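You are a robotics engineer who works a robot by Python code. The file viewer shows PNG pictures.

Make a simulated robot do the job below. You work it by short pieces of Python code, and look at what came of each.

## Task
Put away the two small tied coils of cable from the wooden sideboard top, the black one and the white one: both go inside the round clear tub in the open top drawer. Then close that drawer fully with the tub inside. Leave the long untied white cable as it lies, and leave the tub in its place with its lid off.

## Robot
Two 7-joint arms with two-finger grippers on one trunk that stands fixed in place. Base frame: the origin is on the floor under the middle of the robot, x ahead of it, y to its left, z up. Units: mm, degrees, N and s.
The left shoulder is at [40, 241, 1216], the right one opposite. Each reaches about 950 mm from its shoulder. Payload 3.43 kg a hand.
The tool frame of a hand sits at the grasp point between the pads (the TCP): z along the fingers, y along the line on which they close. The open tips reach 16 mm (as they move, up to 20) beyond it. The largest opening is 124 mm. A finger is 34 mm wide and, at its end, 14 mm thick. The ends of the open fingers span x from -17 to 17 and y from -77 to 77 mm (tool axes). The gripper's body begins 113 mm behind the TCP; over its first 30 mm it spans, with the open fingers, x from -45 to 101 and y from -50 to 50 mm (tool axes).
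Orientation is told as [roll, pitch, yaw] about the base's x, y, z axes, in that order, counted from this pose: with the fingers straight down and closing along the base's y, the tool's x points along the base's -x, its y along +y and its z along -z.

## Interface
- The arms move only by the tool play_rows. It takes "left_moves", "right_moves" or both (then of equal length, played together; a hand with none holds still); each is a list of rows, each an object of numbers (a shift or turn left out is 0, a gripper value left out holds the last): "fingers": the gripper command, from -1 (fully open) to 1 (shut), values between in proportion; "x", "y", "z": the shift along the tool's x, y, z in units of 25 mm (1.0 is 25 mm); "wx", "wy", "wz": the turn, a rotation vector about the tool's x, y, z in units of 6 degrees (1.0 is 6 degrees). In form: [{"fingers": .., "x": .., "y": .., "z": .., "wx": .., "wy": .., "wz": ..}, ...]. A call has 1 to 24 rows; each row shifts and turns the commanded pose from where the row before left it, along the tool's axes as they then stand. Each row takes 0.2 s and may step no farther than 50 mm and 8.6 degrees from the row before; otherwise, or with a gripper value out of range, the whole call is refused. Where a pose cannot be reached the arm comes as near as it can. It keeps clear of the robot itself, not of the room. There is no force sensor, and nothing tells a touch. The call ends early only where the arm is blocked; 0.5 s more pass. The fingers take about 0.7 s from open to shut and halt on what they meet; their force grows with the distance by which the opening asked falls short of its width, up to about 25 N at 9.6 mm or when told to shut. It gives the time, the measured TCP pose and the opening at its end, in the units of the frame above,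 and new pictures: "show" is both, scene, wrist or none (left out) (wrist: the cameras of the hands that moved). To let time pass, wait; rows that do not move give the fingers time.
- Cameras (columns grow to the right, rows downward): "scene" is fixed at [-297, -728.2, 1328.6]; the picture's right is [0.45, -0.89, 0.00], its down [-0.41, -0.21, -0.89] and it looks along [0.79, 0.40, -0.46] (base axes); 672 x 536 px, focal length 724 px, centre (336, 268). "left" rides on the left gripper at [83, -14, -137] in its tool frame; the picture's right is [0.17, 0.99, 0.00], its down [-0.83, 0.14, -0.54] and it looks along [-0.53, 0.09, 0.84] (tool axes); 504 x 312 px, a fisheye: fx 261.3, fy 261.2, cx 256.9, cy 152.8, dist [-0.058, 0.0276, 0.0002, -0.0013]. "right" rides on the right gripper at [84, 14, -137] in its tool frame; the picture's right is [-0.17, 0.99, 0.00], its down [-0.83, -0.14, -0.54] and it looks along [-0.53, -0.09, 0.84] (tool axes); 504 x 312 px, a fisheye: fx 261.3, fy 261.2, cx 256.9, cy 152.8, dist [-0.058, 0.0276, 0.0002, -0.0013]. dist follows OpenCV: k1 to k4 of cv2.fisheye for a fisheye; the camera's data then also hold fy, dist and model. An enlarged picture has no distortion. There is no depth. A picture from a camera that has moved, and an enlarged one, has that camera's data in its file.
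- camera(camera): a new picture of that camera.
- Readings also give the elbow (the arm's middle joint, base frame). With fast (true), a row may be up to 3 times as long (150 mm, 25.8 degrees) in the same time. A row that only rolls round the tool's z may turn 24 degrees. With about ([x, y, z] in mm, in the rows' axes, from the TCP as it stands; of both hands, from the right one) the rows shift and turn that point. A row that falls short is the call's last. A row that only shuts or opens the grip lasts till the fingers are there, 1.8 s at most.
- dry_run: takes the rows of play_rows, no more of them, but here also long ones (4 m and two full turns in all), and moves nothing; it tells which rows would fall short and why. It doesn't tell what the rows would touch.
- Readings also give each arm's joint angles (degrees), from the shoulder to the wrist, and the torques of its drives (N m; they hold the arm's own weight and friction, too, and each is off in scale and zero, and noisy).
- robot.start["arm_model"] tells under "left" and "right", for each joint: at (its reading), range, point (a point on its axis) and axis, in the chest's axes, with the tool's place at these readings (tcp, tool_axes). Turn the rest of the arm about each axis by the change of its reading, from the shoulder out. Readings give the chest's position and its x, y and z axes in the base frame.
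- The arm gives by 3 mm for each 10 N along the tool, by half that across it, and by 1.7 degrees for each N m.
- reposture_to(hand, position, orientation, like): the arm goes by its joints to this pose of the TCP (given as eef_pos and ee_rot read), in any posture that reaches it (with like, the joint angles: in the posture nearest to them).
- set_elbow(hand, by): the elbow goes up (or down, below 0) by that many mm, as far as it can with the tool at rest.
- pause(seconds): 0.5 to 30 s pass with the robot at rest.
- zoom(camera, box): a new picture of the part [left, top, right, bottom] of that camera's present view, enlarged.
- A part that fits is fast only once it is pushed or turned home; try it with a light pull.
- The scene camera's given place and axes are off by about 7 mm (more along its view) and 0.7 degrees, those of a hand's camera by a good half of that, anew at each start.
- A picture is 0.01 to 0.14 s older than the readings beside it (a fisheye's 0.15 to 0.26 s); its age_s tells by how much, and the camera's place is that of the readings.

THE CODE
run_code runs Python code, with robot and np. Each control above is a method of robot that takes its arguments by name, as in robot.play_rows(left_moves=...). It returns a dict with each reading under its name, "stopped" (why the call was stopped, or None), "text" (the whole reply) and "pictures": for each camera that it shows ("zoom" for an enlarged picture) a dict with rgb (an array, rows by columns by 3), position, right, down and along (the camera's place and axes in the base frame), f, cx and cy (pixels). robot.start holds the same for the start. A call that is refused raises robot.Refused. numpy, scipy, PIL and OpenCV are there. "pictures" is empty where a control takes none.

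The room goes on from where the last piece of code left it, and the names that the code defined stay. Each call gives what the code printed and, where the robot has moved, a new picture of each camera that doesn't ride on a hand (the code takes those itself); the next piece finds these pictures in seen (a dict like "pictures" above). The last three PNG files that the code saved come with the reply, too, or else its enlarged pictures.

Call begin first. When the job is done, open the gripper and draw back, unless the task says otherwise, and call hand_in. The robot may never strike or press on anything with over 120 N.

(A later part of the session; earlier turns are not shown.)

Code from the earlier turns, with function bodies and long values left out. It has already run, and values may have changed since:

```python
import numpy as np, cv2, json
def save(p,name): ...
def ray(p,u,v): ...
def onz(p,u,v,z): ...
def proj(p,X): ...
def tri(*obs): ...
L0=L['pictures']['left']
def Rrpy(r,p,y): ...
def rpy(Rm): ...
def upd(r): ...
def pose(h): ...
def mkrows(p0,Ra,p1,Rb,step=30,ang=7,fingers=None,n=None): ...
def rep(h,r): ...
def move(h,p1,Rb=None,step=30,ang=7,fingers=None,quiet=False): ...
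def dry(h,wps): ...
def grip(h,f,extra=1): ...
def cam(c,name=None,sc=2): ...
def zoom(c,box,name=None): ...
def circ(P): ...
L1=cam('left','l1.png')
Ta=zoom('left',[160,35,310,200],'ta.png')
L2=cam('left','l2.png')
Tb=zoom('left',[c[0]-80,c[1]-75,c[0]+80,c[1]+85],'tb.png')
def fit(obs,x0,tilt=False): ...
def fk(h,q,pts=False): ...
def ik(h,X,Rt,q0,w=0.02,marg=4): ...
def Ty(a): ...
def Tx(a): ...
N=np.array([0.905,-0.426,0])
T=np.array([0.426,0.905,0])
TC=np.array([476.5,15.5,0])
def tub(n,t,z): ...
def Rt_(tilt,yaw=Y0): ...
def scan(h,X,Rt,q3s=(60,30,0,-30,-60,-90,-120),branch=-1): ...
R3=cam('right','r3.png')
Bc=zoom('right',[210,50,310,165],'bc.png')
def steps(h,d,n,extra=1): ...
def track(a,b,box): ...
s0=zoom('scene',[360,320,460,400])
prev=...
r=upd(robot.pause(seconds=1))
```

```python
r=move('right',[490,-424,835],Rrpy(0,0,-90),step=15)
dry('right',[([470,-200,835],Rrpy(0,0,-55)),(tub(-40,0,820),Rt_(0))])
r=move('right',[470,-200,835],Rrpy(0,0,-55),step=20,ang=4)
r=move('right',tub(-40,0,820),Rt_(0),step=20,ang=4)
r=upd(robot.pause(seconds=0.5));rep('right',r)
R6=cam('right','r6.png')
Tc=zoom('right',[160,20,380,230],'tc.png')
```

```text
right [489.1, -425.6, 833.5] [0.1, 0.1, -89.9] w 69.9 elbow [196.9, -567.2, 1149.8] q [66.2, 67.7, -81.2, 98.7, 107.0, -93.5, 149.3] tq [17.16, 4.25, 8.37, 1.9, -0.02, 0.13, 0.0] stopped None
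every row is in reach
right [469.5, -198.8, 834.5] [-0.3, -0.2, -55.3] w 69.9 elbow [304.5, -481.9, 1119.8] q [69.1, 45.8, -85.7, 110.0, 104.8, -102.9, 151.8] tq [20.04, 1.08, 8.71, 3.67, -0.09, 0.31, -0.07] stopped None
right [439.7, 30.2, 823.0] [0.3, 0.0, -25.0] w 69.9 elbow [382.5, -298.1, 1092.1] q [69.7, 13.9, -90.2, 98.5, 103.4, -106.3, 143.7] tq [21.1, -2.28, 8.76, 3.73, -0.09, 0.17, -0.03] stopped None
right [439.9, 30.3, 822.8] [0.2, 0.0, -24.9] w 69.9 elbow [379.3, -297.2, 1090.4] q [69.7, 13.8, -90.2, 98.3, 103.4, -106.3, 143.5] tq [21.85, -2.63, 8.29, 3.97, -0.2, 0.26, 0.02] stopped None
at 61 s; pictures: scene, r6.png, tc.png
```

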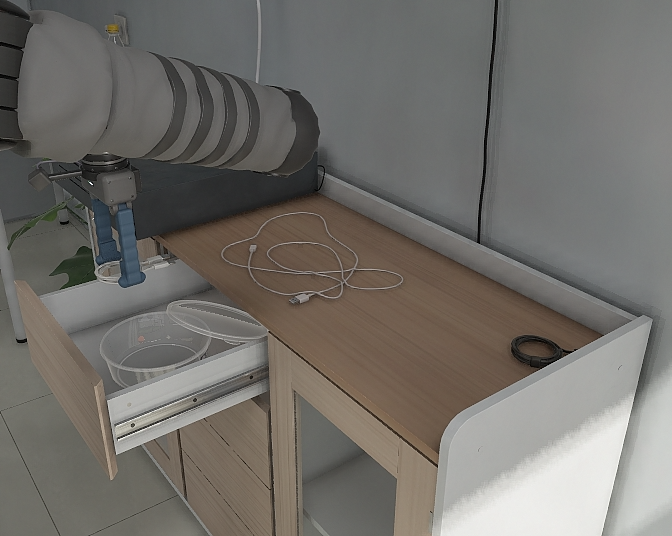

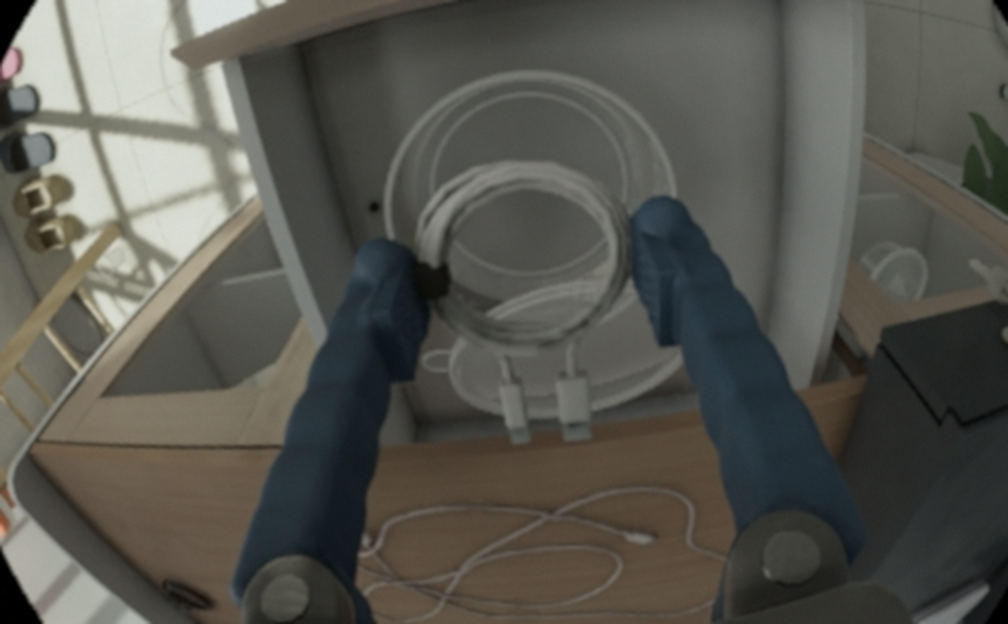

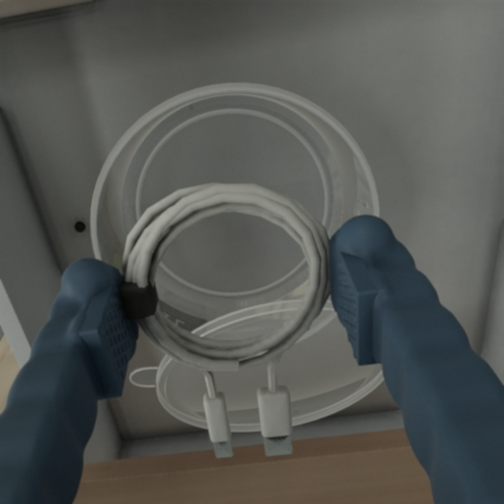

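```python
rimC=[(240,83),(180,93),(125,133),(96,185),(91,225),(96,255),(300,95),(350,133),(376,185),(380,212)]
ftC=[(235,110),(170,135),(140,180),(137,210),(170,270),(230,295),(290,275),(325,180),(300,135)]
for z in (660,665,670,675): print(z,circ([onz(Tc,u,v,z) for u,v in rimC]))
for z in (605,610,615,620): print(z,circ([onz(Tc,u,v,z) for u,v in ftC]))
print('dot',tri((Tc,79.5,227),(Ta,90,180),(Tb,104,152)), [onz(Tc,79.5,227,z).round(1) for z in (604,612)])
print('small plug',tri((R6,320,269),(L1,248,258),(L0,303,154),(L2,238,292)),onz(R6,320,269,754).round(1),onz(L1,248,258,754).round(1),onz(L2,238,292,754).round(1),onz(L0,303,154,754).round(1))
def nt(X): X=np.array(X)-TC; return np.array([X@N,X@T,X[2]]).round(1)
for z in (675,683): print('lid edge',[nt(onz(Tc,u,v,z)) for u,v in [(190,331),(225,313),(270,302),(300,301)]])
P,Rm=pose('right')
for uv in [(224,457),(278,455),(218,183),(235,372)]:
    o,d=ray(Tc,*uv); ot=Rm.T@(o-P); dt=Rm.T@d
    print(uv,(ot+dt*(15-ot[2])/dt[2]).round(1))
s=zoom('scene',[70,240,270,400],'s.png')
```

```text
660 (array([481.2,  16.3]), 92.4)
665 (array([479.3,  17.3]), 90.8)
670 (array([477.5,  18.3]), 89.3)
675 (array([475.6,  19.4]), 87.7)
605 (array([481.9,  15.9]), 70.2)
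610 (array([480.3,  16.8]), 69.3)
615 (array([478.7,  17.7]), 68.3)
620 (array([477.2,  18.5]), 67.3)
dot (array([424.4, -84.1, 605. ]), [2.7, 1.6, 1.5]) [array([426.7, -86.6, 604. ]), array([425.4, -82.9, 612. ])]
small plug (array([694. , -34.2, 752.5]), [6.6, 2.3, 2.2, 4.6]) [703.9 -35.4 754. ] [689.6 -32.6 754. ] [683.1 -30.4 754. ] [693.3 -36.4 754. ]
lid edge [array([ 59.1, -37. , 675. ]), array([ 48.7, -11. , 675. ]), array([ 45. ,  19.8, 675. ]), array([ 47.5,  39.5, 675. ])]
lid edge [array([ 54. , -35.6, 683. ]), array([ 43.8, -10.4, 683. ]), array([ 40.3,  19.5, 683. ]), array([ 42.7,  38.7, 683. ])]
(224, 457) [-80.7 -10.8  15. ]
(278, 455) [-83.3  12.6  15. ]
(218, 183) [38.6  6.3 15. ]
(235, 372) [-34.8   0.8  15. ]
at 61 s; pictures: s.png
```

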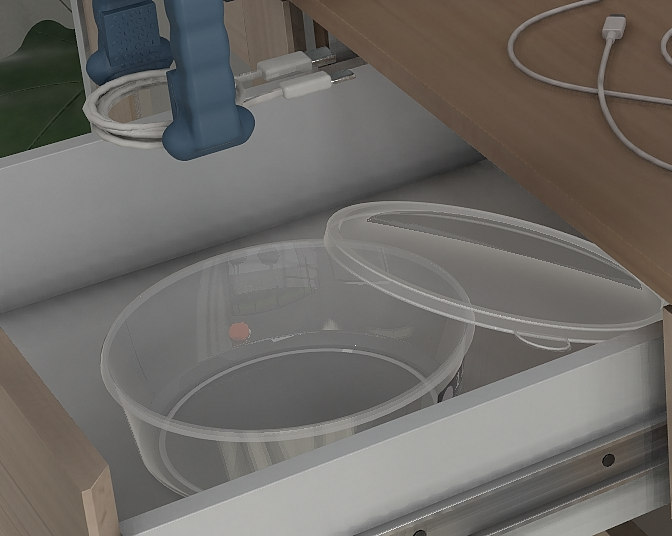

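```python
dry('right',[(tub(-42,0,735),Rt_(20)),(tub(-42,0,700),Rt_(20)),(tub(-22,0,680),Rt_(20)),(tub(-20,0,655),Rt_(10)),(tub(-20,0,630),Rt_(0))])
r=move('right',tub(-42,0,760),Rt_(20),step=15,ang=4)
r=move('right',tub(-42,0,728),Rt_(20),step=8,ang=4)
r=upd(robot.pause(seconds=0.5));print(nt(pose('right')[0]))
Td=zoom('right',[130,0,400,260],'td.png')
s=zoom('scene',[80,270,260,400],'s.png')
```

```text
every row is in reach
right [437.4, 35.5, 760.1] [0.3, 19.6, -25.0] w 69.9 elbow [356.6, -294.5, 1034.9] q [59.9, 13.1, -83.3, 80.4, 112.3, -101.3, 121.5] tq [22.32, -3.02, 7.9, 4.02, 0.12, 0.55, -0.11] stopped None
right [438.2, 32.2, 726.1] [-0.6, 20.4, -25.4] w 69.9 elbow [346.3, -283.7, 1020.8] q [57.3, 11.6, -83.5, 75.1, 110.2, -99.6, 117.0] tq [21.97, -2.54, 6.76, 4.49, 0.23, 0.58, -0.07] stopped None
[-41.6  -1.3 725.9]
at 65 s; pictures: scene, td.png, s.png
```

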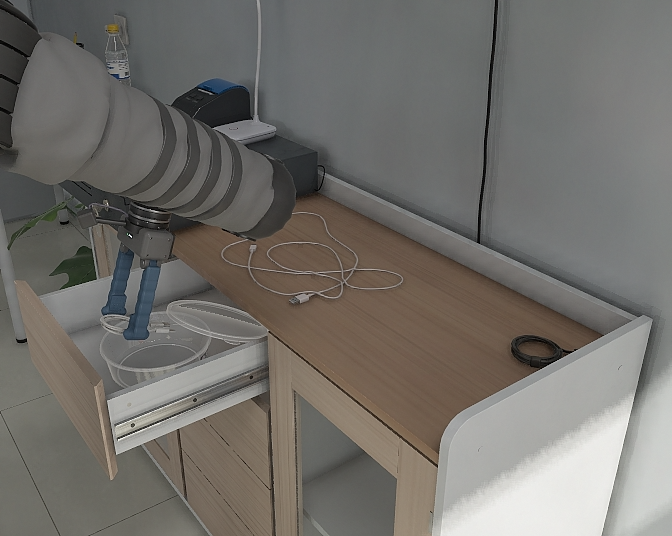

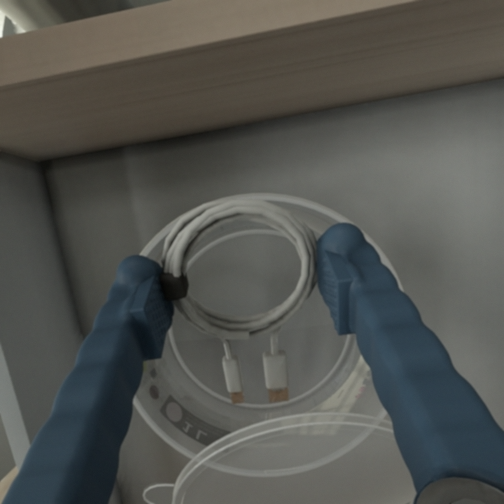

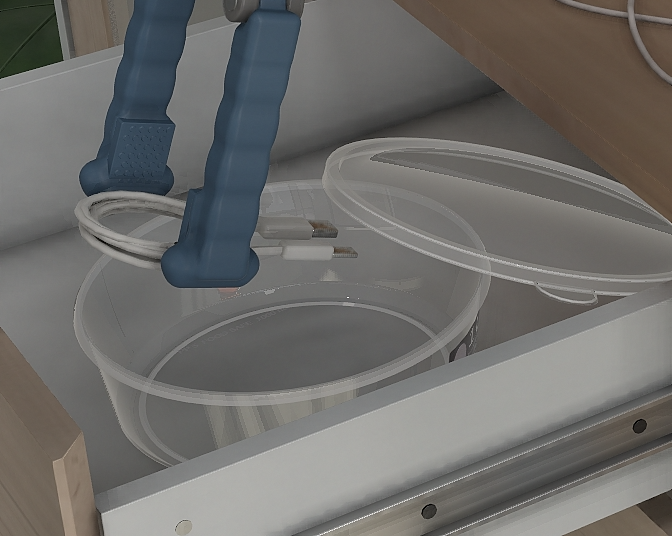

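```python
rimD=[(250,193),(190,207),(145,243),(310,203),(385,265),(133,400),(165,440),(260,476),(340,455),(385,415)]
for z in (660,665,670): c,rr=circ([onz(Td,u,v,z) for u,v in rimD]);print(z,nt([*c,z]),rr)
print('lid edge',[nt(onz(Td,u,v,678)) for u,v in [(215,440),(260,420),(315,412)]])
r=move('right',tub(-42,0,700),Rt_(20),step=8,ang=4)
r=move('right',tub(-24,0,682),Rt_(20),step=8,ang=4)
r=upd(robot.pause(seconds=0.5));print(nt(pose('right')[0]))
Te=zoom('right',[130,0,400,260],'td.png')
s=zoom('scene',[80,270,260,400],'s.png')
```

```text
660 [  5.6   2.5 660. ] 93.7
665 [  3.9   2.8 665. ] 91.6
670 [  2.1   3.1 670. ] 89.5
lid edge [array([ 57. , -31.1, 678. ]), array([ 46.6,  -1.2, 678. ]), array([ 45.1,  32.4, 678. ])]
right [439.1, 33.7, 701.1] [0.0, 20.0, -25.1] w 69.9 elbow [342.2, -278.7, 1006.6] q [55.0, 10.5, -83.4, 71.9, 106.8, -96.9, 113.6] tq [21.77, -2.97, 5.95, 4.78, 0.2, 0.41, -0.06] stopped None
right [455.2, 25.9, 682.0] [0.0, 20.0, -25.1] w 69.9 elbow [338.6, -269.6, 1003.7] q [54.1, 9.0, -82.6, 65.7, 106.0, -95.9, 108.4] tq [22.34, -3.76, 6.35, 4.72, 0.2, 0.47, -0.03] stopped None
[-2.370e+01  5.000e-01  6.818e+02]
at 68 s; pictures: scene, td.png, s.png
```

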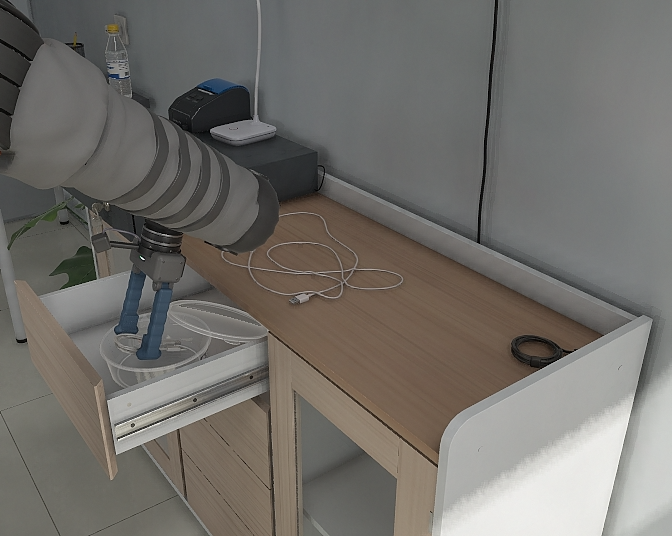

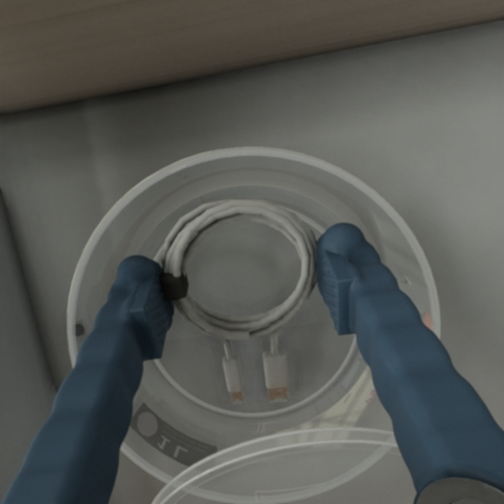

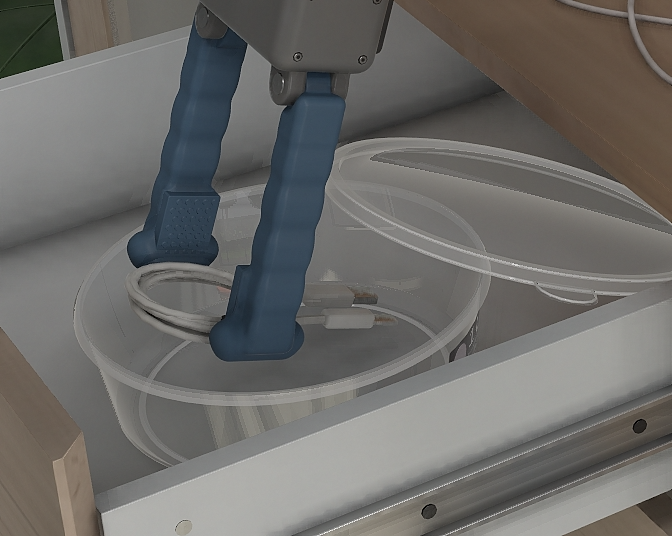

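```python
rimE=[(250,147),(170,166),(100,222),(68,315),(75,365),(330,163),(405,225),(438,305),(130,460),(340,478)]
print('rim',fit([(Tc,rimC),(Td,rimD),(Te,rimE)],[480,15,660,85]))
ftE=[(155,357),(195,400),(255,415),(320,395),(350,355)]
ftD=[(168,330),(195,385),(260,407),(320,388),(348,345),(250,231),(205,250)]
print('foot',fit([(Tc,ftC),(Td,ftD),(Te,ftE)],[480,15,610,65]))
r=move('right',tub(-19,0,660),Rt_(10),step=6,ang=3)
r=move('right',tub(-19,0,644),Rt_(2),step=6,ang=3)
r=upd(robot.pause(seconds=0.5));print(nt(pose('right')[0]))
Tf=zoom('right',[110,0,420,290],'td.png')
s=zoom('scene',[60,240,260,400],'s.png')
```

```text
rim (array([481.54,  16.14, 663.77,  92.26]), np.float64(2.8))
foot (array([482.54,  16.28, 608.55,  70.54]), np.float64(3.1))
right [457.9, 24.9, 659.7] [0.2, 10.2, -25.3] w 69.9 elbow [335.9, -271.5, 998.8] q [53.1, 9.6, -86.2, 70.9, 93.4, -90.9, 114.0] tq [21.01, -2.74, 6.1, 4.28, -0.07, 0.4, 0.04] stopped None
right [457.9, 23.5, 644.7] [0.2, 2.0, -25.4] w 69.9 elbow [329.6, -271.3, 992.8] q [52.4, 9.1, -89.7, 73.7, 83.3, -89.0, 120.2] tq [20.06, -3.89, 5.94, 4.99, -0.13, 0.34, 0.12] stopped None
[-2.050e+01 -5.000e-01  6.447e+02]
at 71 s; pictures: scene, td.png, s.png
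```

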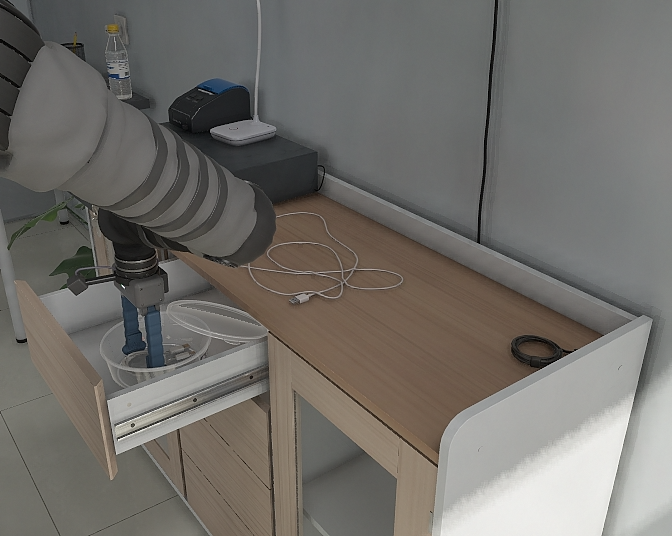

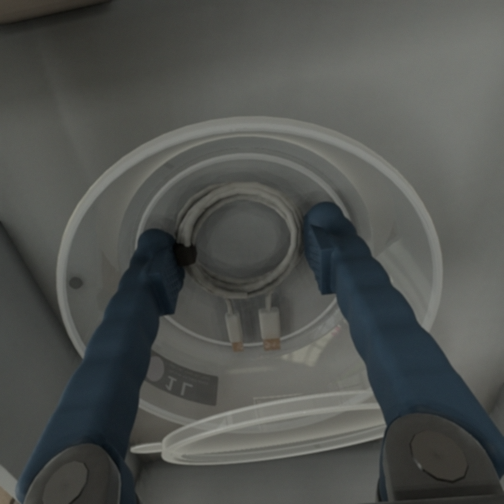

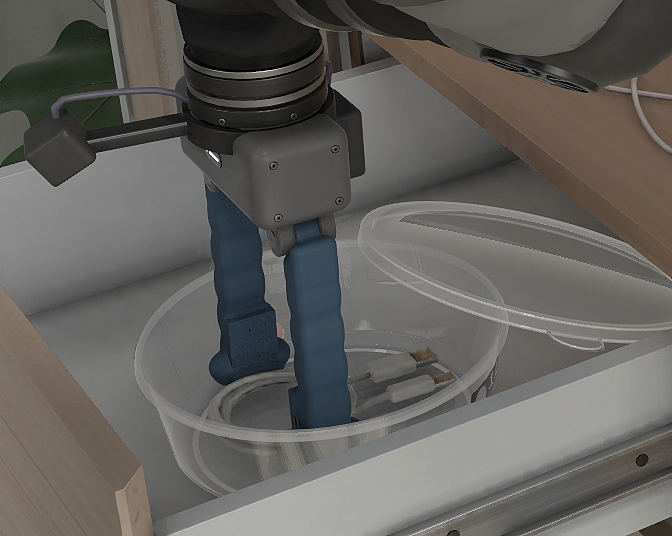

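```python
def trackg(a,b,box):
    A=cv2.cvtColor(a['rgb'],cv2.COLOR_RGB2GRAY).astype(np.float32);B=cv2.cvtColor(b['rgb'],cv2.COLOR_RGB2GRAY).astype(np.float32)
    x0,y0,x1,y1=box;res=cv2.matchTemplate(B,A[y0:y1,x0:x1],cv2.TM_CCOEFF_NORMED);m=cv2.minMaxLoc(res)
    return m[3][0]-x0,m[3][1]-y0,round(m[1],2)
steps('right',N*3+np.array([0,0,-5]),1,extra=2)
a=zoom('right',[220,150,320,250],'a.png')
for i in range(5):
    steps('right',[0,0,-2.5],1,extra=2)
    b=zoom('right',[220,150,320,250],'b.png');d=trackg(a,b,(130,130,400,330));print(d)
    if abs(d[1])>=3 or pose('right')[0][2]<629.5: break
s=zoom('scene',[100,300,220,400],'s.png')
```

```text
[462.6, 20.2, 639.0] [0.2, 2.0, -25.4] 69.9 [20.69, -3.77, 6.32, 4.87, -0.05, 0.33, 0.03] None
[462.8, 21.6, 637.0] [0.2, 2.0, -25.4] 69.9 [19.88, -4.26, 6.12, 4.93, -0.17, 0.26, 0.06] None
(1, 6, 0.92)
at 72 s; pictures: scene, a.png, b.png, s.png
```

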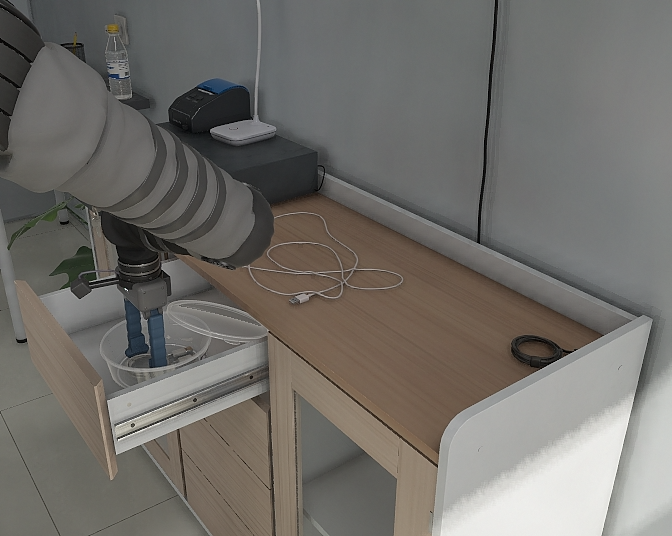

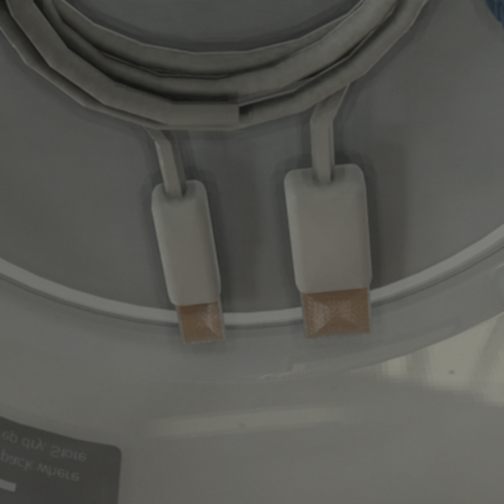

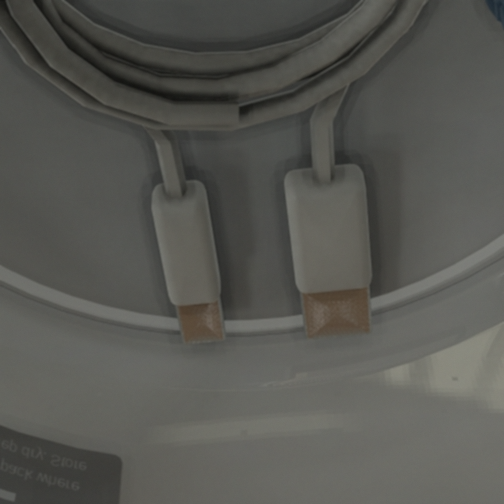

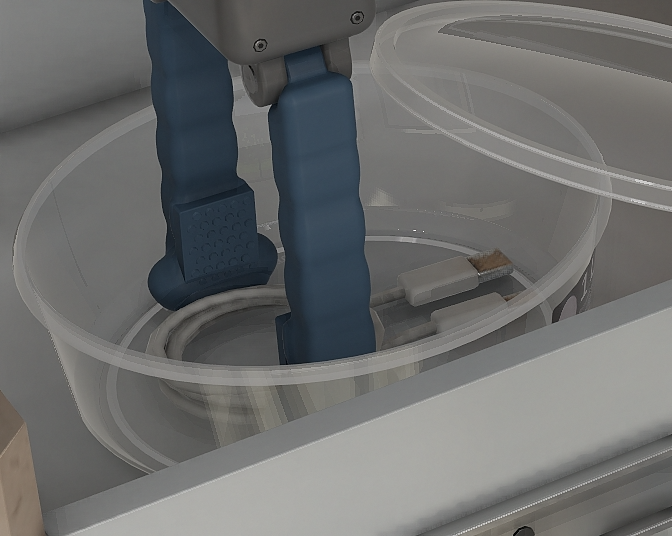

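```python
prev=b
for i in range(3):
    steps('right',[0,0,-2.2],1,extra=2)
    b=zoom('right',[220,150,320,250],'b.png');d=trackg(a,b,(280,120,375,200));bg=trackg(prev,b,(30,420,140,475));print('plug',d,'bg',bg);prev=b
    if abs(d[1])>=2 or bg[1]<3: break
s=zoom('scene',[100,300,220,400],'s.png')
```

```text
[461.9, 20.5, 635.7] [0.3, 2.0, -25.4] 69.9 [20.02, -4.3, 6.14, 5.28, -0.05, 0.28, -0.01] None
plug (1, 3, 0.98) bg (-1, 6, 1.0)
at 73 s; pictures: scene, b.png, s.png
```

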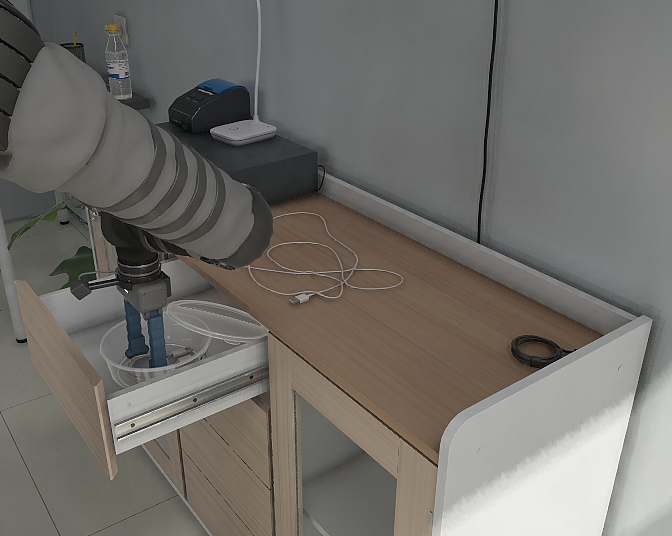

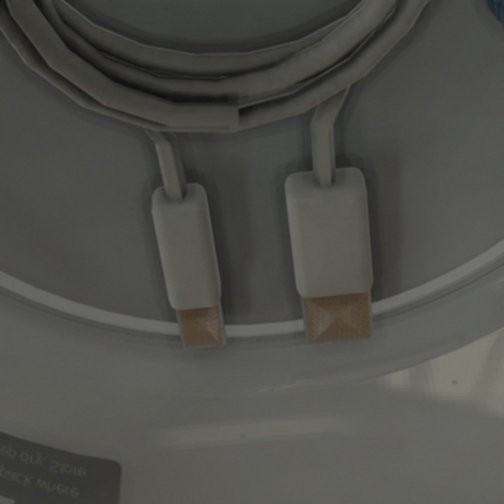

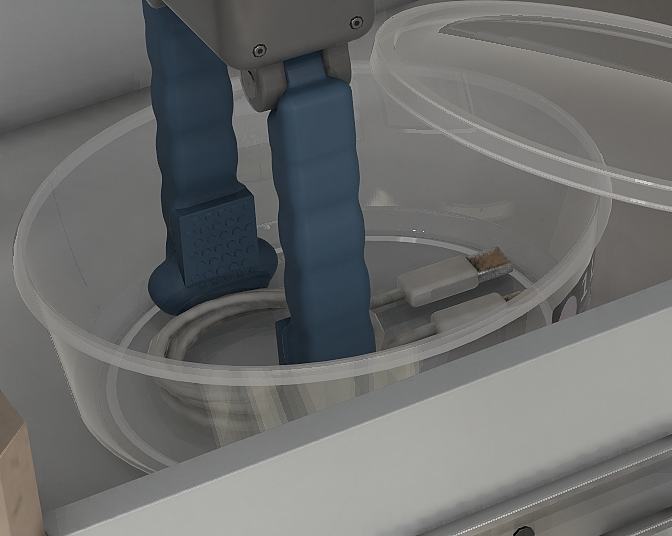

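```python
r=upd(robot.play_rows(right_moves=[{'fingers':f} for f in (-0.1,-0.2,-0.3,-0.36)]+[{}]*3));rep('right',r)
s=zoom('scene',[100,300,220,400],'s.png')
steps('right',[0,0,10],3,extra=0)
r=move('right',tub(-20,0,800),Rt_(0),step=20)
r=upd(robot.pause(seconds=0.5))
Tg=zoom('right',[160,20,380,230],'tg.png')
```

```text
right [461.8, 20.5, 635.6] [0.3, 2.0, -25.4] w 84.2 elbow [325.8, -267.0, 986.9] q [51.8, 8.7, -89.6, 71.9, 82.5, -87.8, 118.7] tq [20.95, -3.88, 6.45, 4.54, -0.14, 0.28, 0.09] stopped None
[462.1, 21.7, 645.9] [0.3, 1.9, -25.4] 84.2 [21.25, -3.03, 6.38, 5.3, 0.04, 0.19, 0.07] None
[461.8, 20.4, 654.3] [0.3, 1.9, -25.4] 84.2 [21.09, -3.17, 6.39, 4.73, -0.06, 0.21, -0.01] None
[463.4, 22.4, 663.9] [0.3, 2.0, -25.4] 84.2 [21.71, -3.15, 6.96, 4.96, -0.08, 0.25, 0.04] None
right [457.2, 24.0, 799.7] [-0.4, -0.2, -25.1] w 84.2 elbow [373.8, -293.3, 1076.5] q [67.0, 13.5, -89.0, 93.6, 100.9, -106.0, 139.2] tq [22.33, -1.92, 7.16, 4.11, -0.07, 0.18, 0.0] stopped None
at 80 s; pictures: scene, s.png, tg.png
```

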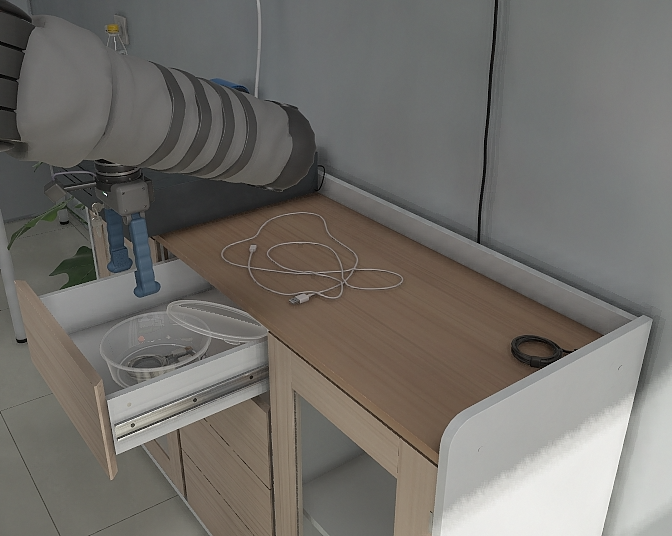

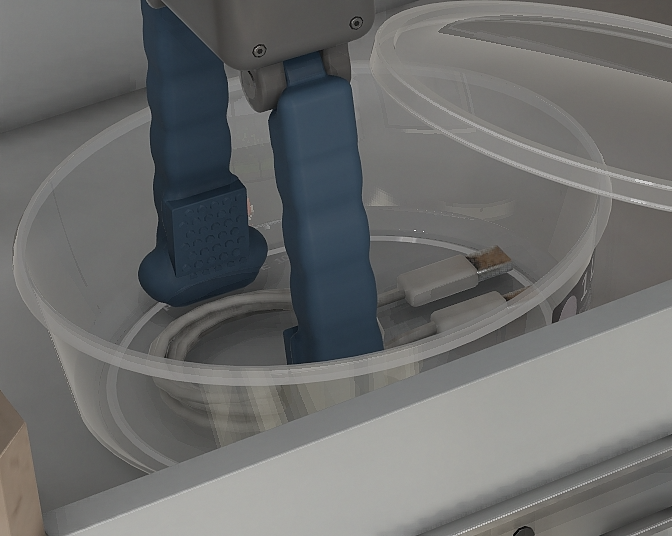

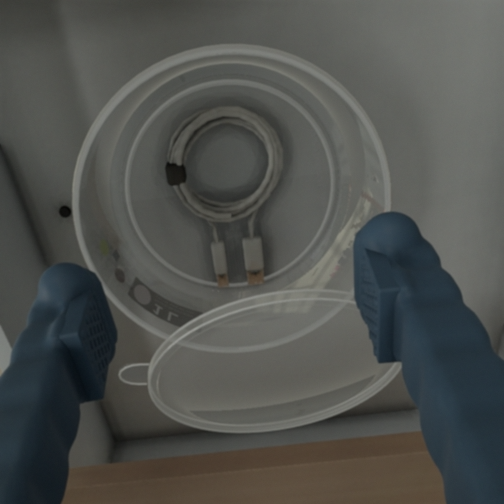

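```python
ptsB=[(262,55),(345,85),(392,150),(365,235),(300,280),(235,292),(160,268),(125,135),(170,80)]
print(circ([onz(Bc,u,v,761) for u,v in ptsB]),[onz(Bc,u,v,760).round(1) for u,v in [(177,400),(247,413)]])
Rb=Rrpy(0,0,-78)@Ty(-2)
dry('right',[([480,-200,840],Rrpy(0,0,-50)),([595,-555,850],Rb),([602,-579,800],Rb),([602,-579,768],Rb)])
r=move('right',tub(-20,0,840),Rt_(0),step=25)
r=move('right',[480,-200,840],Rrpy(0,0,-50),step=30,fingers=-0.55)
r=move('right',[595,-555,850],Rb,step=30)
r=upd(robot.pause(seconds=0.5));rep('right',r)
Bd=zoom('right',[160,20,380,230],'bd.png')
```

```text
(array([ 603.2, -576.3]), 35.7) [array([ 610.1, -658.2,  760. ]), array([ 633.2, -656.5,  760. ])]
every row is in reach
right [458.2, 23.5, 839.3] [0.3, 0.0, -25.2] w 84.2 elbow [381.3, -304.8, 1092.2] q [70.5, 14.6, -87.5, 97.0, 105.8, -108.8, 142.1] tq [22.02, -2.47, 7.96, 3.2, 0.0, 0.27, 0.07] stopped None
right [480.7, -200.7, 841.6] [-0.2, 0.1, -50.0] w 95.4 elbow [301.6, -482.4, 1120.9] q [69.0, 45.4, -83.9, 108.0, 106.0, -103.9, 145.0] tq [19.94, 1.58, 8.11, 2.89, -0.24, 0.35, 0.07] stopped None
right [595.0, -552.7, 850.2] [0.2, -1.9, -77.9] w 95.4 elbow [259.9, -523.2, 1137.3] q [69.4, 55.2, -74.1, 58.1, 109.2, -98.9, 110.3] tq [21.44, 4.8, 7.12, 2.15, -0.24, 0.33, 0.01] stopped None
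right [595.0, -552.7, 850.1] [0.3, -2.0, -78.0] w 95.4 elbow [259.8, -526.1, 1143.1] q [69.3, 55.3, -74.1, 58.3, 109.1, -98.8, 110.4] tq [21.02, 4.67, 6.95, 2.7, -0.21, 0.2, -0.03] stopped None
at 87 s; pictures: scene, bd.png
```

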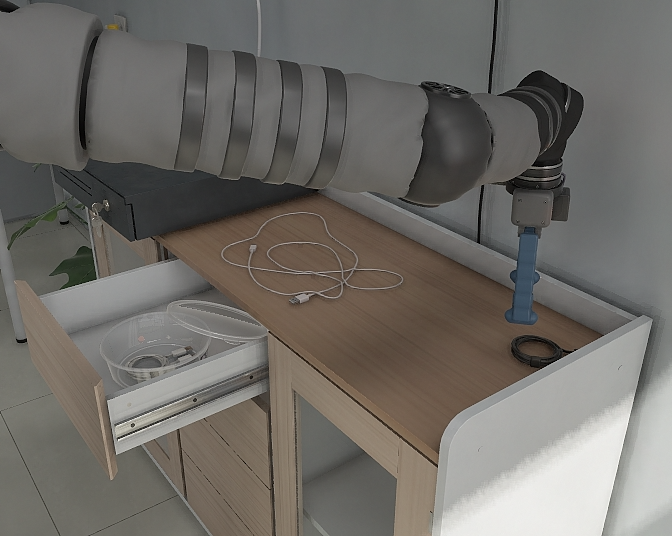

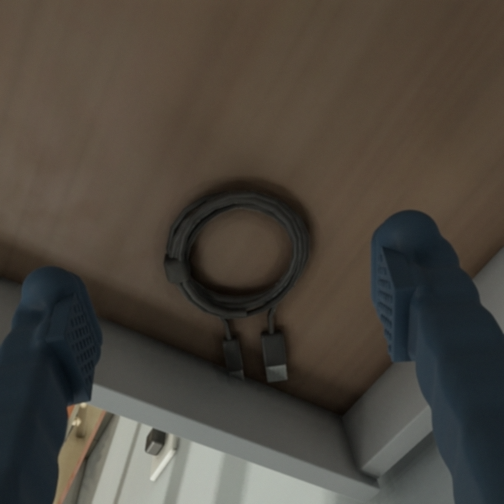

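```python
ptsBd=[(238,192),(285,207),(309,245),(295,288),(245,317),(195,303),(168,250),(185,208)]
c,rr=circ([onz(Bd,u,v,761) for u,v in ptsBd]);print(c,rr)
print('plugs',[onz(Bd,u,v,760).round(1) for u,v in [(237,378),(277,381)]])
print('panel foot',[round(onz(Bd,u,v,753)@T,1) for u,v in [(105,320),(200,357),(341,413)]],'ring t',np.r_[c,0]@T)
print('panel top', tri((Bd,361,474),(R3,281,186)))
G=np.r_[c,0]+Rb@np.array([-4,-4,0]);G[2]=0;print(G)
r=move('right',G+[0,0,815],Rb,step=15)
r=move('right',G+[0,0,795],Rb,step=8)
r=upd(robot.pause(seconds=0.5));rep('right',r)
Be=zoom('right',[160,50,380,250],'be.png')
s=zoom('scene',[480,300,600,400],'s.png')
```

```text
[ 607.4 -576.4] 35.4
plugs [array([ 612.7, -656.5,  760. ]), array([ 637., -658.,  760.])]
panel foot [np.float64(-334.9), np.float64(-334.0), np.float64(-333.3)] ring t -262.88960000000003
panel top (array([ 712.4, -755.8,  746.7]), [1.7, 1.7])
[ 604.31854974 -581.14185372    0.        ]
right [604.1, -582.0, 816.0] [-0.3, -2.0, -77.9] w 95.4 elbow [284.1, -500.3, 1123.8] q [67.7, 49.7, -72.8, 43.6, 106.8, -94.8, 99.4] tq [22.07, 5.01, 5.48, 2.08, -0.26, 0.38, -0.04] stopped None
right [604.1, -581.8, 795.5] [0.1, -1.9, -77.8] w 95.4 elbow [287.0, -496.1, 1116.3] q [65.9, 48.4, -72.4, 41.3, 105.6, -91.8, 97.1] tq [22.44, 5.18, 5.39, 2.36, -0.22, 0.34, -0.05] stopped None
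right [604.3, -581.6, 795.5] [0.2, -1.9, -77.8] w 95.4 elbow [287.0, -496.1, 1116.3] q [65.9, 48.5, -72.4, 41.5, 105.6, -91.6, 97.1] tq [22.37, 5.75, 5.31, 2.04, -0.14, 0.24, 0.05] stopped None
at 90 s; pictures: scene, be.png, s.png
```

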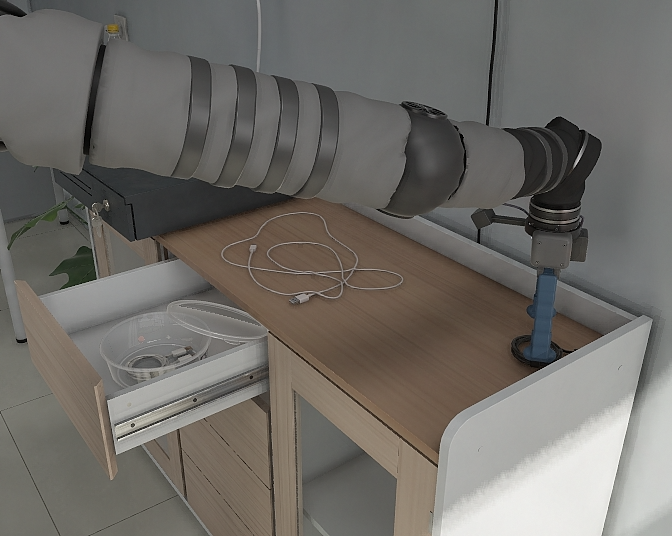

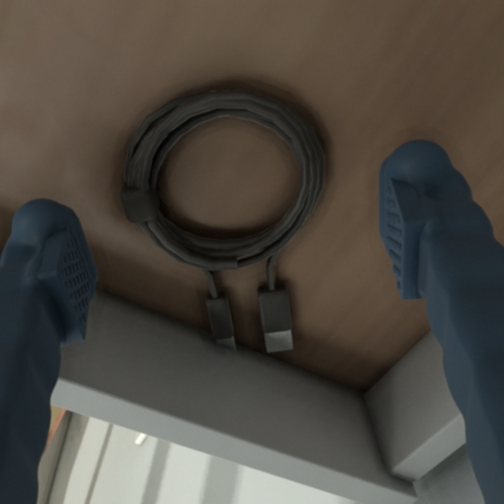

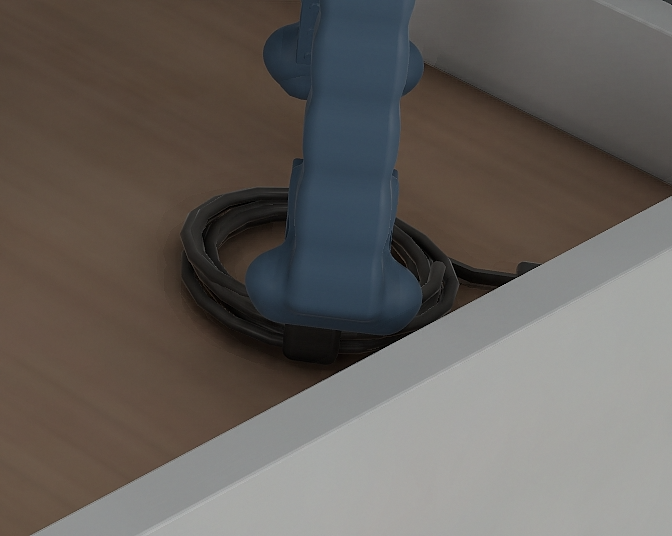

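```python
r=move('right',G+[0,0,778],Rb,step=6)
s0=zoom('scene',[480,300,600,400]);prev=0
for i in range(5):
    steps('right',[0,0,-2],1,extra=2)
    s=zoom('scene',[480,300,600,400],'s.png');d=track(s0,s,(245,70,430,170));print(d)
    if d[1]-prev<3: print('contact?');break
    prev=d[1]
    if pose('right')[0][2]<768.5:break
Be=zoom('right',[160,50,380,250],'be.png')
```

```text
right [605.2, -581.9, 777.4] [-0.2, -2.0, -78.4] w 95.4 elbow [294.6, -484.8, 1109.6] q [65.0, 46.1, -72.2, 37.1, 104.6, -89.9, 94.9] tq [22.45, 5.05, 4.1, 1.86, -0.25, 0.38, 0.01] stopped None
[604.9, -580.5, 774.6] [-0.2, -2.1, -78.3] 95.4 [22.02, 5.63, 4.48, 2.34, -0.21, 0.31, -0.02] None
(-4, 7)
[605.6, -582.4, 774.1] [-0.3, -2.0, -78.3] 95.4 [22.6, 5.16, 4.35, 1.36, -0.13, 0.31, -0.02] None
(-5, 13)
[605.5, -581.6, 771.2] [-0.2, -1.9, -78.4] 95.4 [22.19, 5.65, 4.05, 1.62, -0.23, 0.35, -0.02] None
(-6, 20)
[605.2, -581.4, 769.3] [-0.2, -2.0, -78.4] 95.4 [22.09, 5.43, 4.41, 2.01, -0.17, 0.43, 0.02] None
(-7, 25)
[605.3, -581.4, 769.1] [0.0, -2.0, -78.3] 95.0 [20.72, 4.3, 3.38, 1.8, -0.26, 0.36, 0.0] None
(-7, 26)
contact?
at 94 s; pictures: scene, s.png, be.png
```

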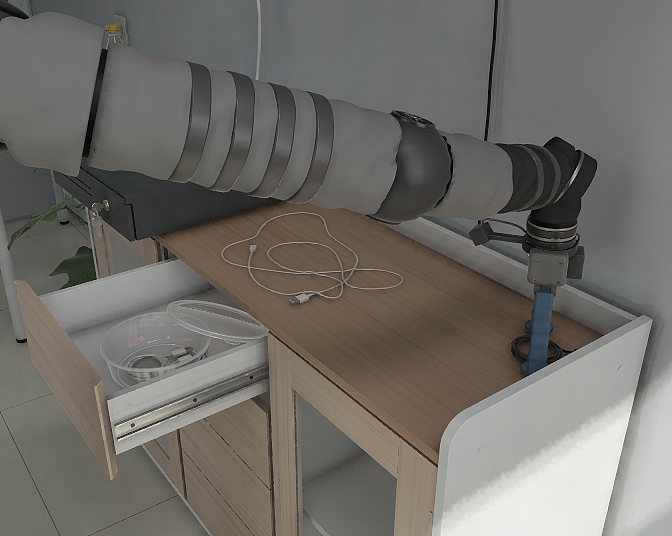

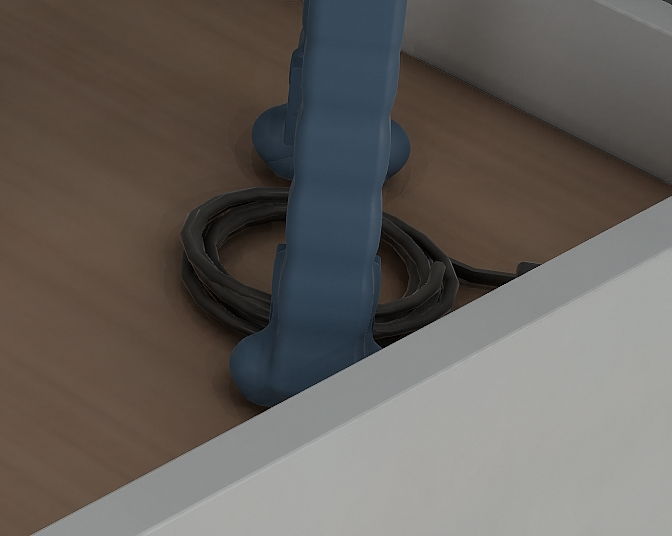

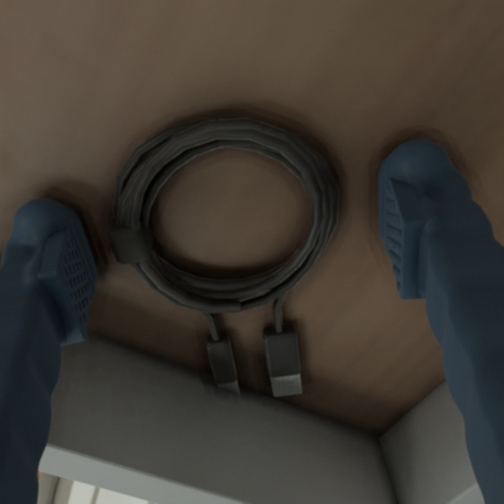

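```python
steps('right',[0,0,4],1)
steps('right',Rb@np.array([-1,-3,0]),1)
r=upd(robot.play_rows(right_moves=[{'fingers':f} for f in (-0.45,-0.37,-0.3,-0.22,-0.14,-0.06,0.02)]+[{}]*3));rep('right',r)
Bf=zoom('right',[160,40,380,250],'bf.png')
steps('right',T*1.5+[0,0,6],1);steps('right',T*3+[0,0,12],2)
r=upd(robot.pause(seconds=1));rep('right',r)
s=zoom('scene',[480,290,600,390],'s.png')
Bg=zoom('right',[160,40,380,250],'bg.png')
```

```text
[604.1, -581.1, 769.6] [-0.3, -2.0, -78.3] 95.4 [23.29, 5.18, 4.53, 2.33, -0.16, 0.16, 0.06] None
[602.8, -583.2, 769.6] [-0.2, -2.1, -78.3] 95.4 [22.32, 6.4, 4.31, 1.72, -0.12, 0.25, 0.07] None
right [602.8, -583.2, 769.8] [-0.2, -2.1, -78.3] w 69.3 elbow [292.0, -488.0, 1105.2] q [64.1, 46.3, -72.0, 37.5, 104.3, -89.0, 94.7] tq [22.58, 5.32, 4.77, 2.12, -0.23, 0.25, -0.04] stopped None
[603.9, -580.4, 775.2] [-0.2, -2.1, -78.3] 69.3 [23.1, 6.09, 4.44, 2.66, -0.12, 0.17, 0.07] None
[604.3, -579.3, 789.0] [-0.3, -1.9, -78.3] 69.3 [23.13, 5.63, 5.23, 2.07, -0.22, 0.16, -0.04] None
[603.5, -576.0, 799.3] [-0.3, -1.9, -78.3] 69.3 [23.13, 5.22, 5.48, 2.22, -0.02, 0.2, 0.04] None
right [603.7, -575.8, 799.4] [-0.2, -2.0, -78.3] w 69.3 elbow [286.8, -494.9, 1118.2] q [65.9, 48.8, -71.7, 43.4, 105.2, -93.2, 99.8] tq [22.8, 5.43, 5.21, 2.32, -0.22, 0.35, 0.01] stopped None
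at 103 s; pictures: scene, bf.png, s.png, bg.png
```

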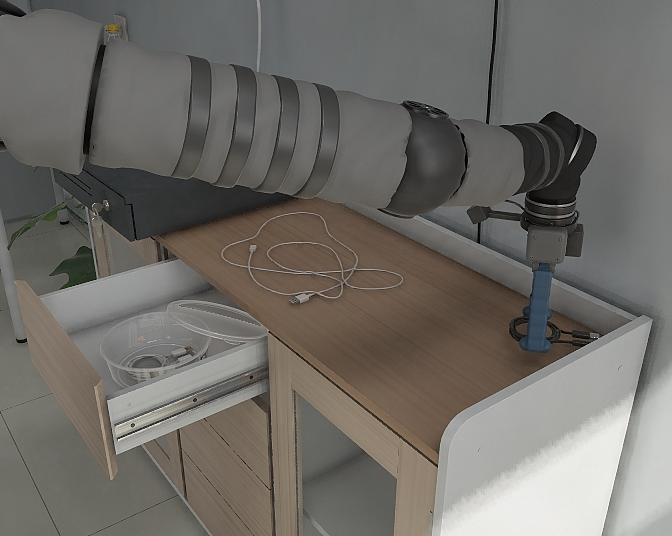

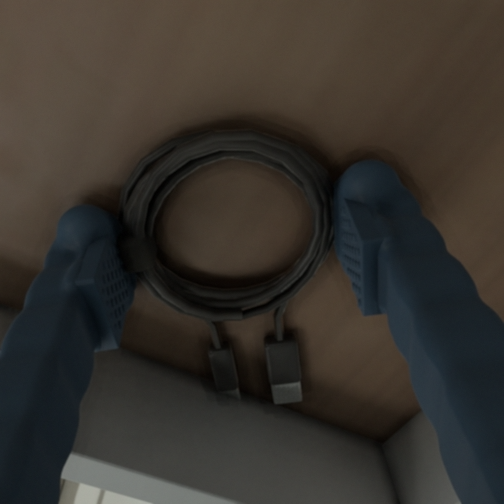

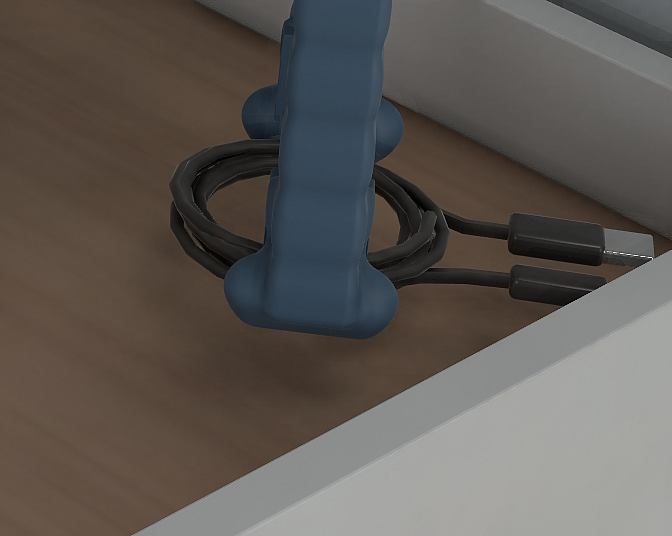

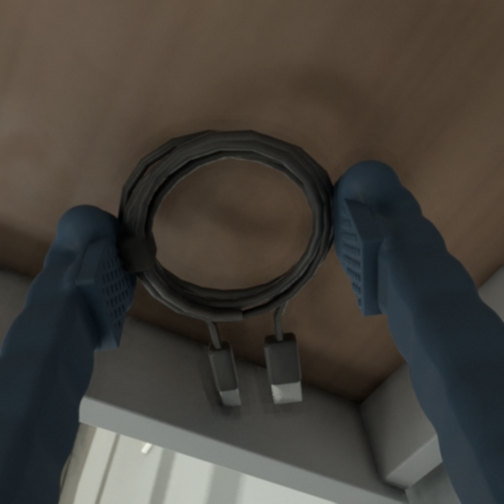

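```python
r=move('right',[606,-560,840],Rb,step=12)
r=move('right',[480,-200,840],Rrpy(0,0,-52),step=20,ang=4)
r=move('right',tub(-40,0,820),Rt_(0),step=20,ang=4)
r=move('right',tub(-42,0,760),Rt_(20),step=15,ang=4)
r=move('right',tub(-42,0,728),Rt_(20),step=8,ang=4)
r=upd(robot.pause(seconds=0.5));print(nt(pose('right')[0]))
Th=zoom('right',[130,0,400,260],'td.png')
s=zoom('scene',[80,270,260,400],'s.png')
```

```text
right [605.3, -559.5, 841.3] [-0.1, -2.2, -77.8] w 69.3 elbow [277.2, -513.7, 1130.6] q [68.5, 51.8, -71.6, 51.6, 107.2, -99.1, 106.8] tq [23.09, 4.45, 6.32, 2.2, -0.13, 0.19, 0.02] stopped None
right [484.0, -199.6, 841.6] [0.3, 0.0, -52.4] w 69.3 elbow [301.1, -479.3, 1118.4] q [68.8, 45.5, -83.7, 107.9, 105.4, -103.6, 147.0] tq [19.62, 1.47, 8.91, 3.71, -0.18, 0.34, 0.0] stopped None
right [437.9, 33.9, 819.9] [0.1, 0.1, -24.9] w 69.3 elbow [378.3, -294.5, 1083.1] q [68.4, 13.4, -89.0, 98.1, 103.2, -107.9, 144.0] tq [21.98, -2.21, 8.39, 3.81, -0.23, 0.23, -0.01] stopped None
right [437.9, 32.3, 760.9] [0.2, 19.8, -25.1] w 69.3 elbow [355.4, -298.1, 1036.4] q [59.6, 13.5, -82.5, 80.8, 112.4, -102.0, 121.6] tq [22.21, -2.83, 7.25, 4.7, 0.15, 0.62, -0.04] stopped None
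right [438.7, 32.2, 727.6] [-0.2, 20.0, -25.3] w 69.3 elbow [347.3, -284.3, 1018.3] q [56.9, 11.7, -82.7, 75.5, 109.5, -99.9, 117.3] tq [21.43, -2.49, 7.04, 4.92, 0.18, 0.49, -0.05] stopped None
[-41.3  -1.  727.4]
at 115 s; pictures: scene, td.png, s.png
```

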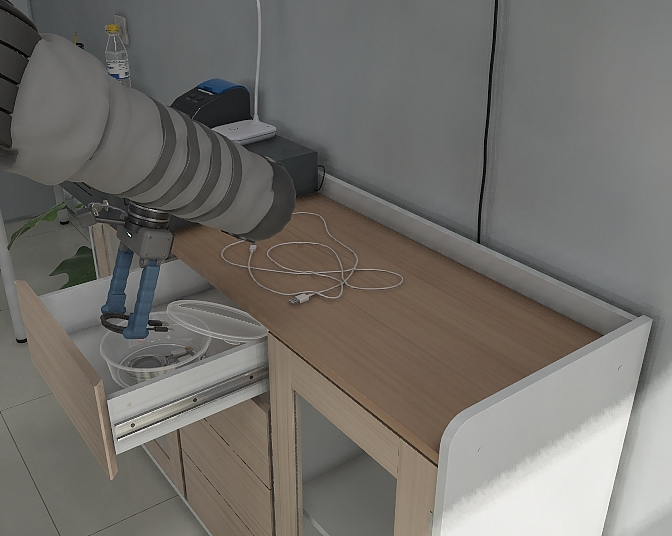

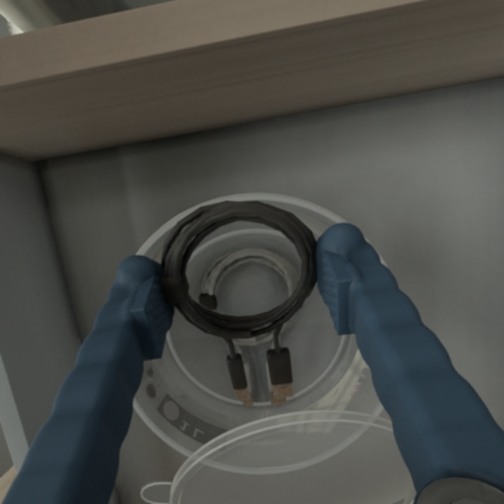

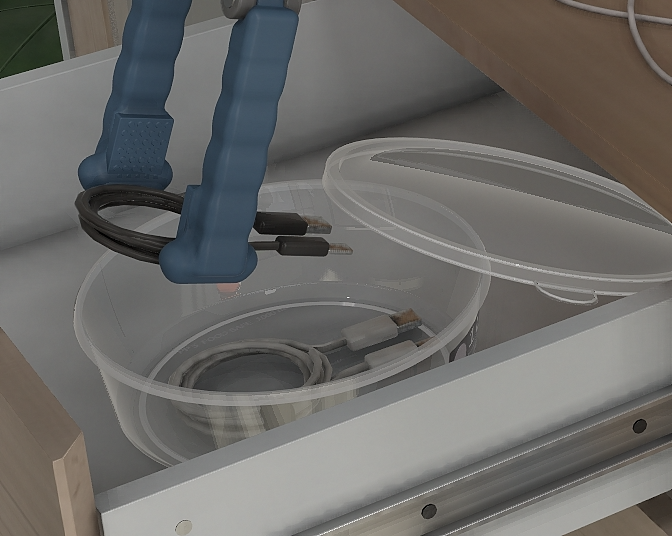

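```python
r=move('right',tub(-42,0,700),Rt_(20),step=8,ang=4)
r=move('right',tub(-24,0,683),Rt_(20),step=8,ang=4)
r=move('right',tub(-18,0,668),Rt_(10),step=6,ang=3)
r=move('right',tub(-16,-1,655),Rt_(0),step=6,ang=3)
r=upd(robot.pause(seconds=0.5));print(nt(pose('right')[0]))
Ti=zoom('right',[160,40,380,250],'td.png')
s=zoom('scene',[100,300,220,400],'s.png')
```

```text
right [438.2, 31.8, 699.5] [-0.2, 20.0, -25.3] w 69.3 elbow [339.6, -276.7, 1008.1] q [54.5, 10.6, -82.8, 72.0, 106.5, -97.5, 113.9] tq [21.4, -3.46, 6.54, 4.78, 0.15, 0.51, -0.06] stopped None
right [453.9, 27.2, 684.5] [-0.1, 20.1, -25.3] w 69.3 elbow [337.4, -266.0, 1002.8] q [53.8, 8.8, -81.9, 65.6, 105.8, -96.5, 108.7] tq [22.19, -4.03, 6.71, 4.37, 0.11, 0.56, -0.02] stopped None
right [462.0, 23.7, 666.0] [0.3, 10.1, -25.1] w 69.3 elbow [333.8, -269.6, 1000.7] q [53.4, 9.5, -85.3, 70.8, 93.9, -92.2, 114.2] tq [22.13, -3.48, 6.06, 5.43, -0.11, 0.43, 0.06] stopped None
right [461.4, 21.0, 655.8] [0.0, 0.0, -25.4] w 69.3 elbow [333.5, -271.3, 994.6] q [53.1, 9.6, -89.8, 76.5, 82.5, -91.4, 123.4] tq [20.08, -3.9, 6.1, 5.47, -0.2, 0.23, 0.01] stopped None
[-16.2  -1.4 655.7]
at 121 s; pictures: scene, td.png, s.png
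```

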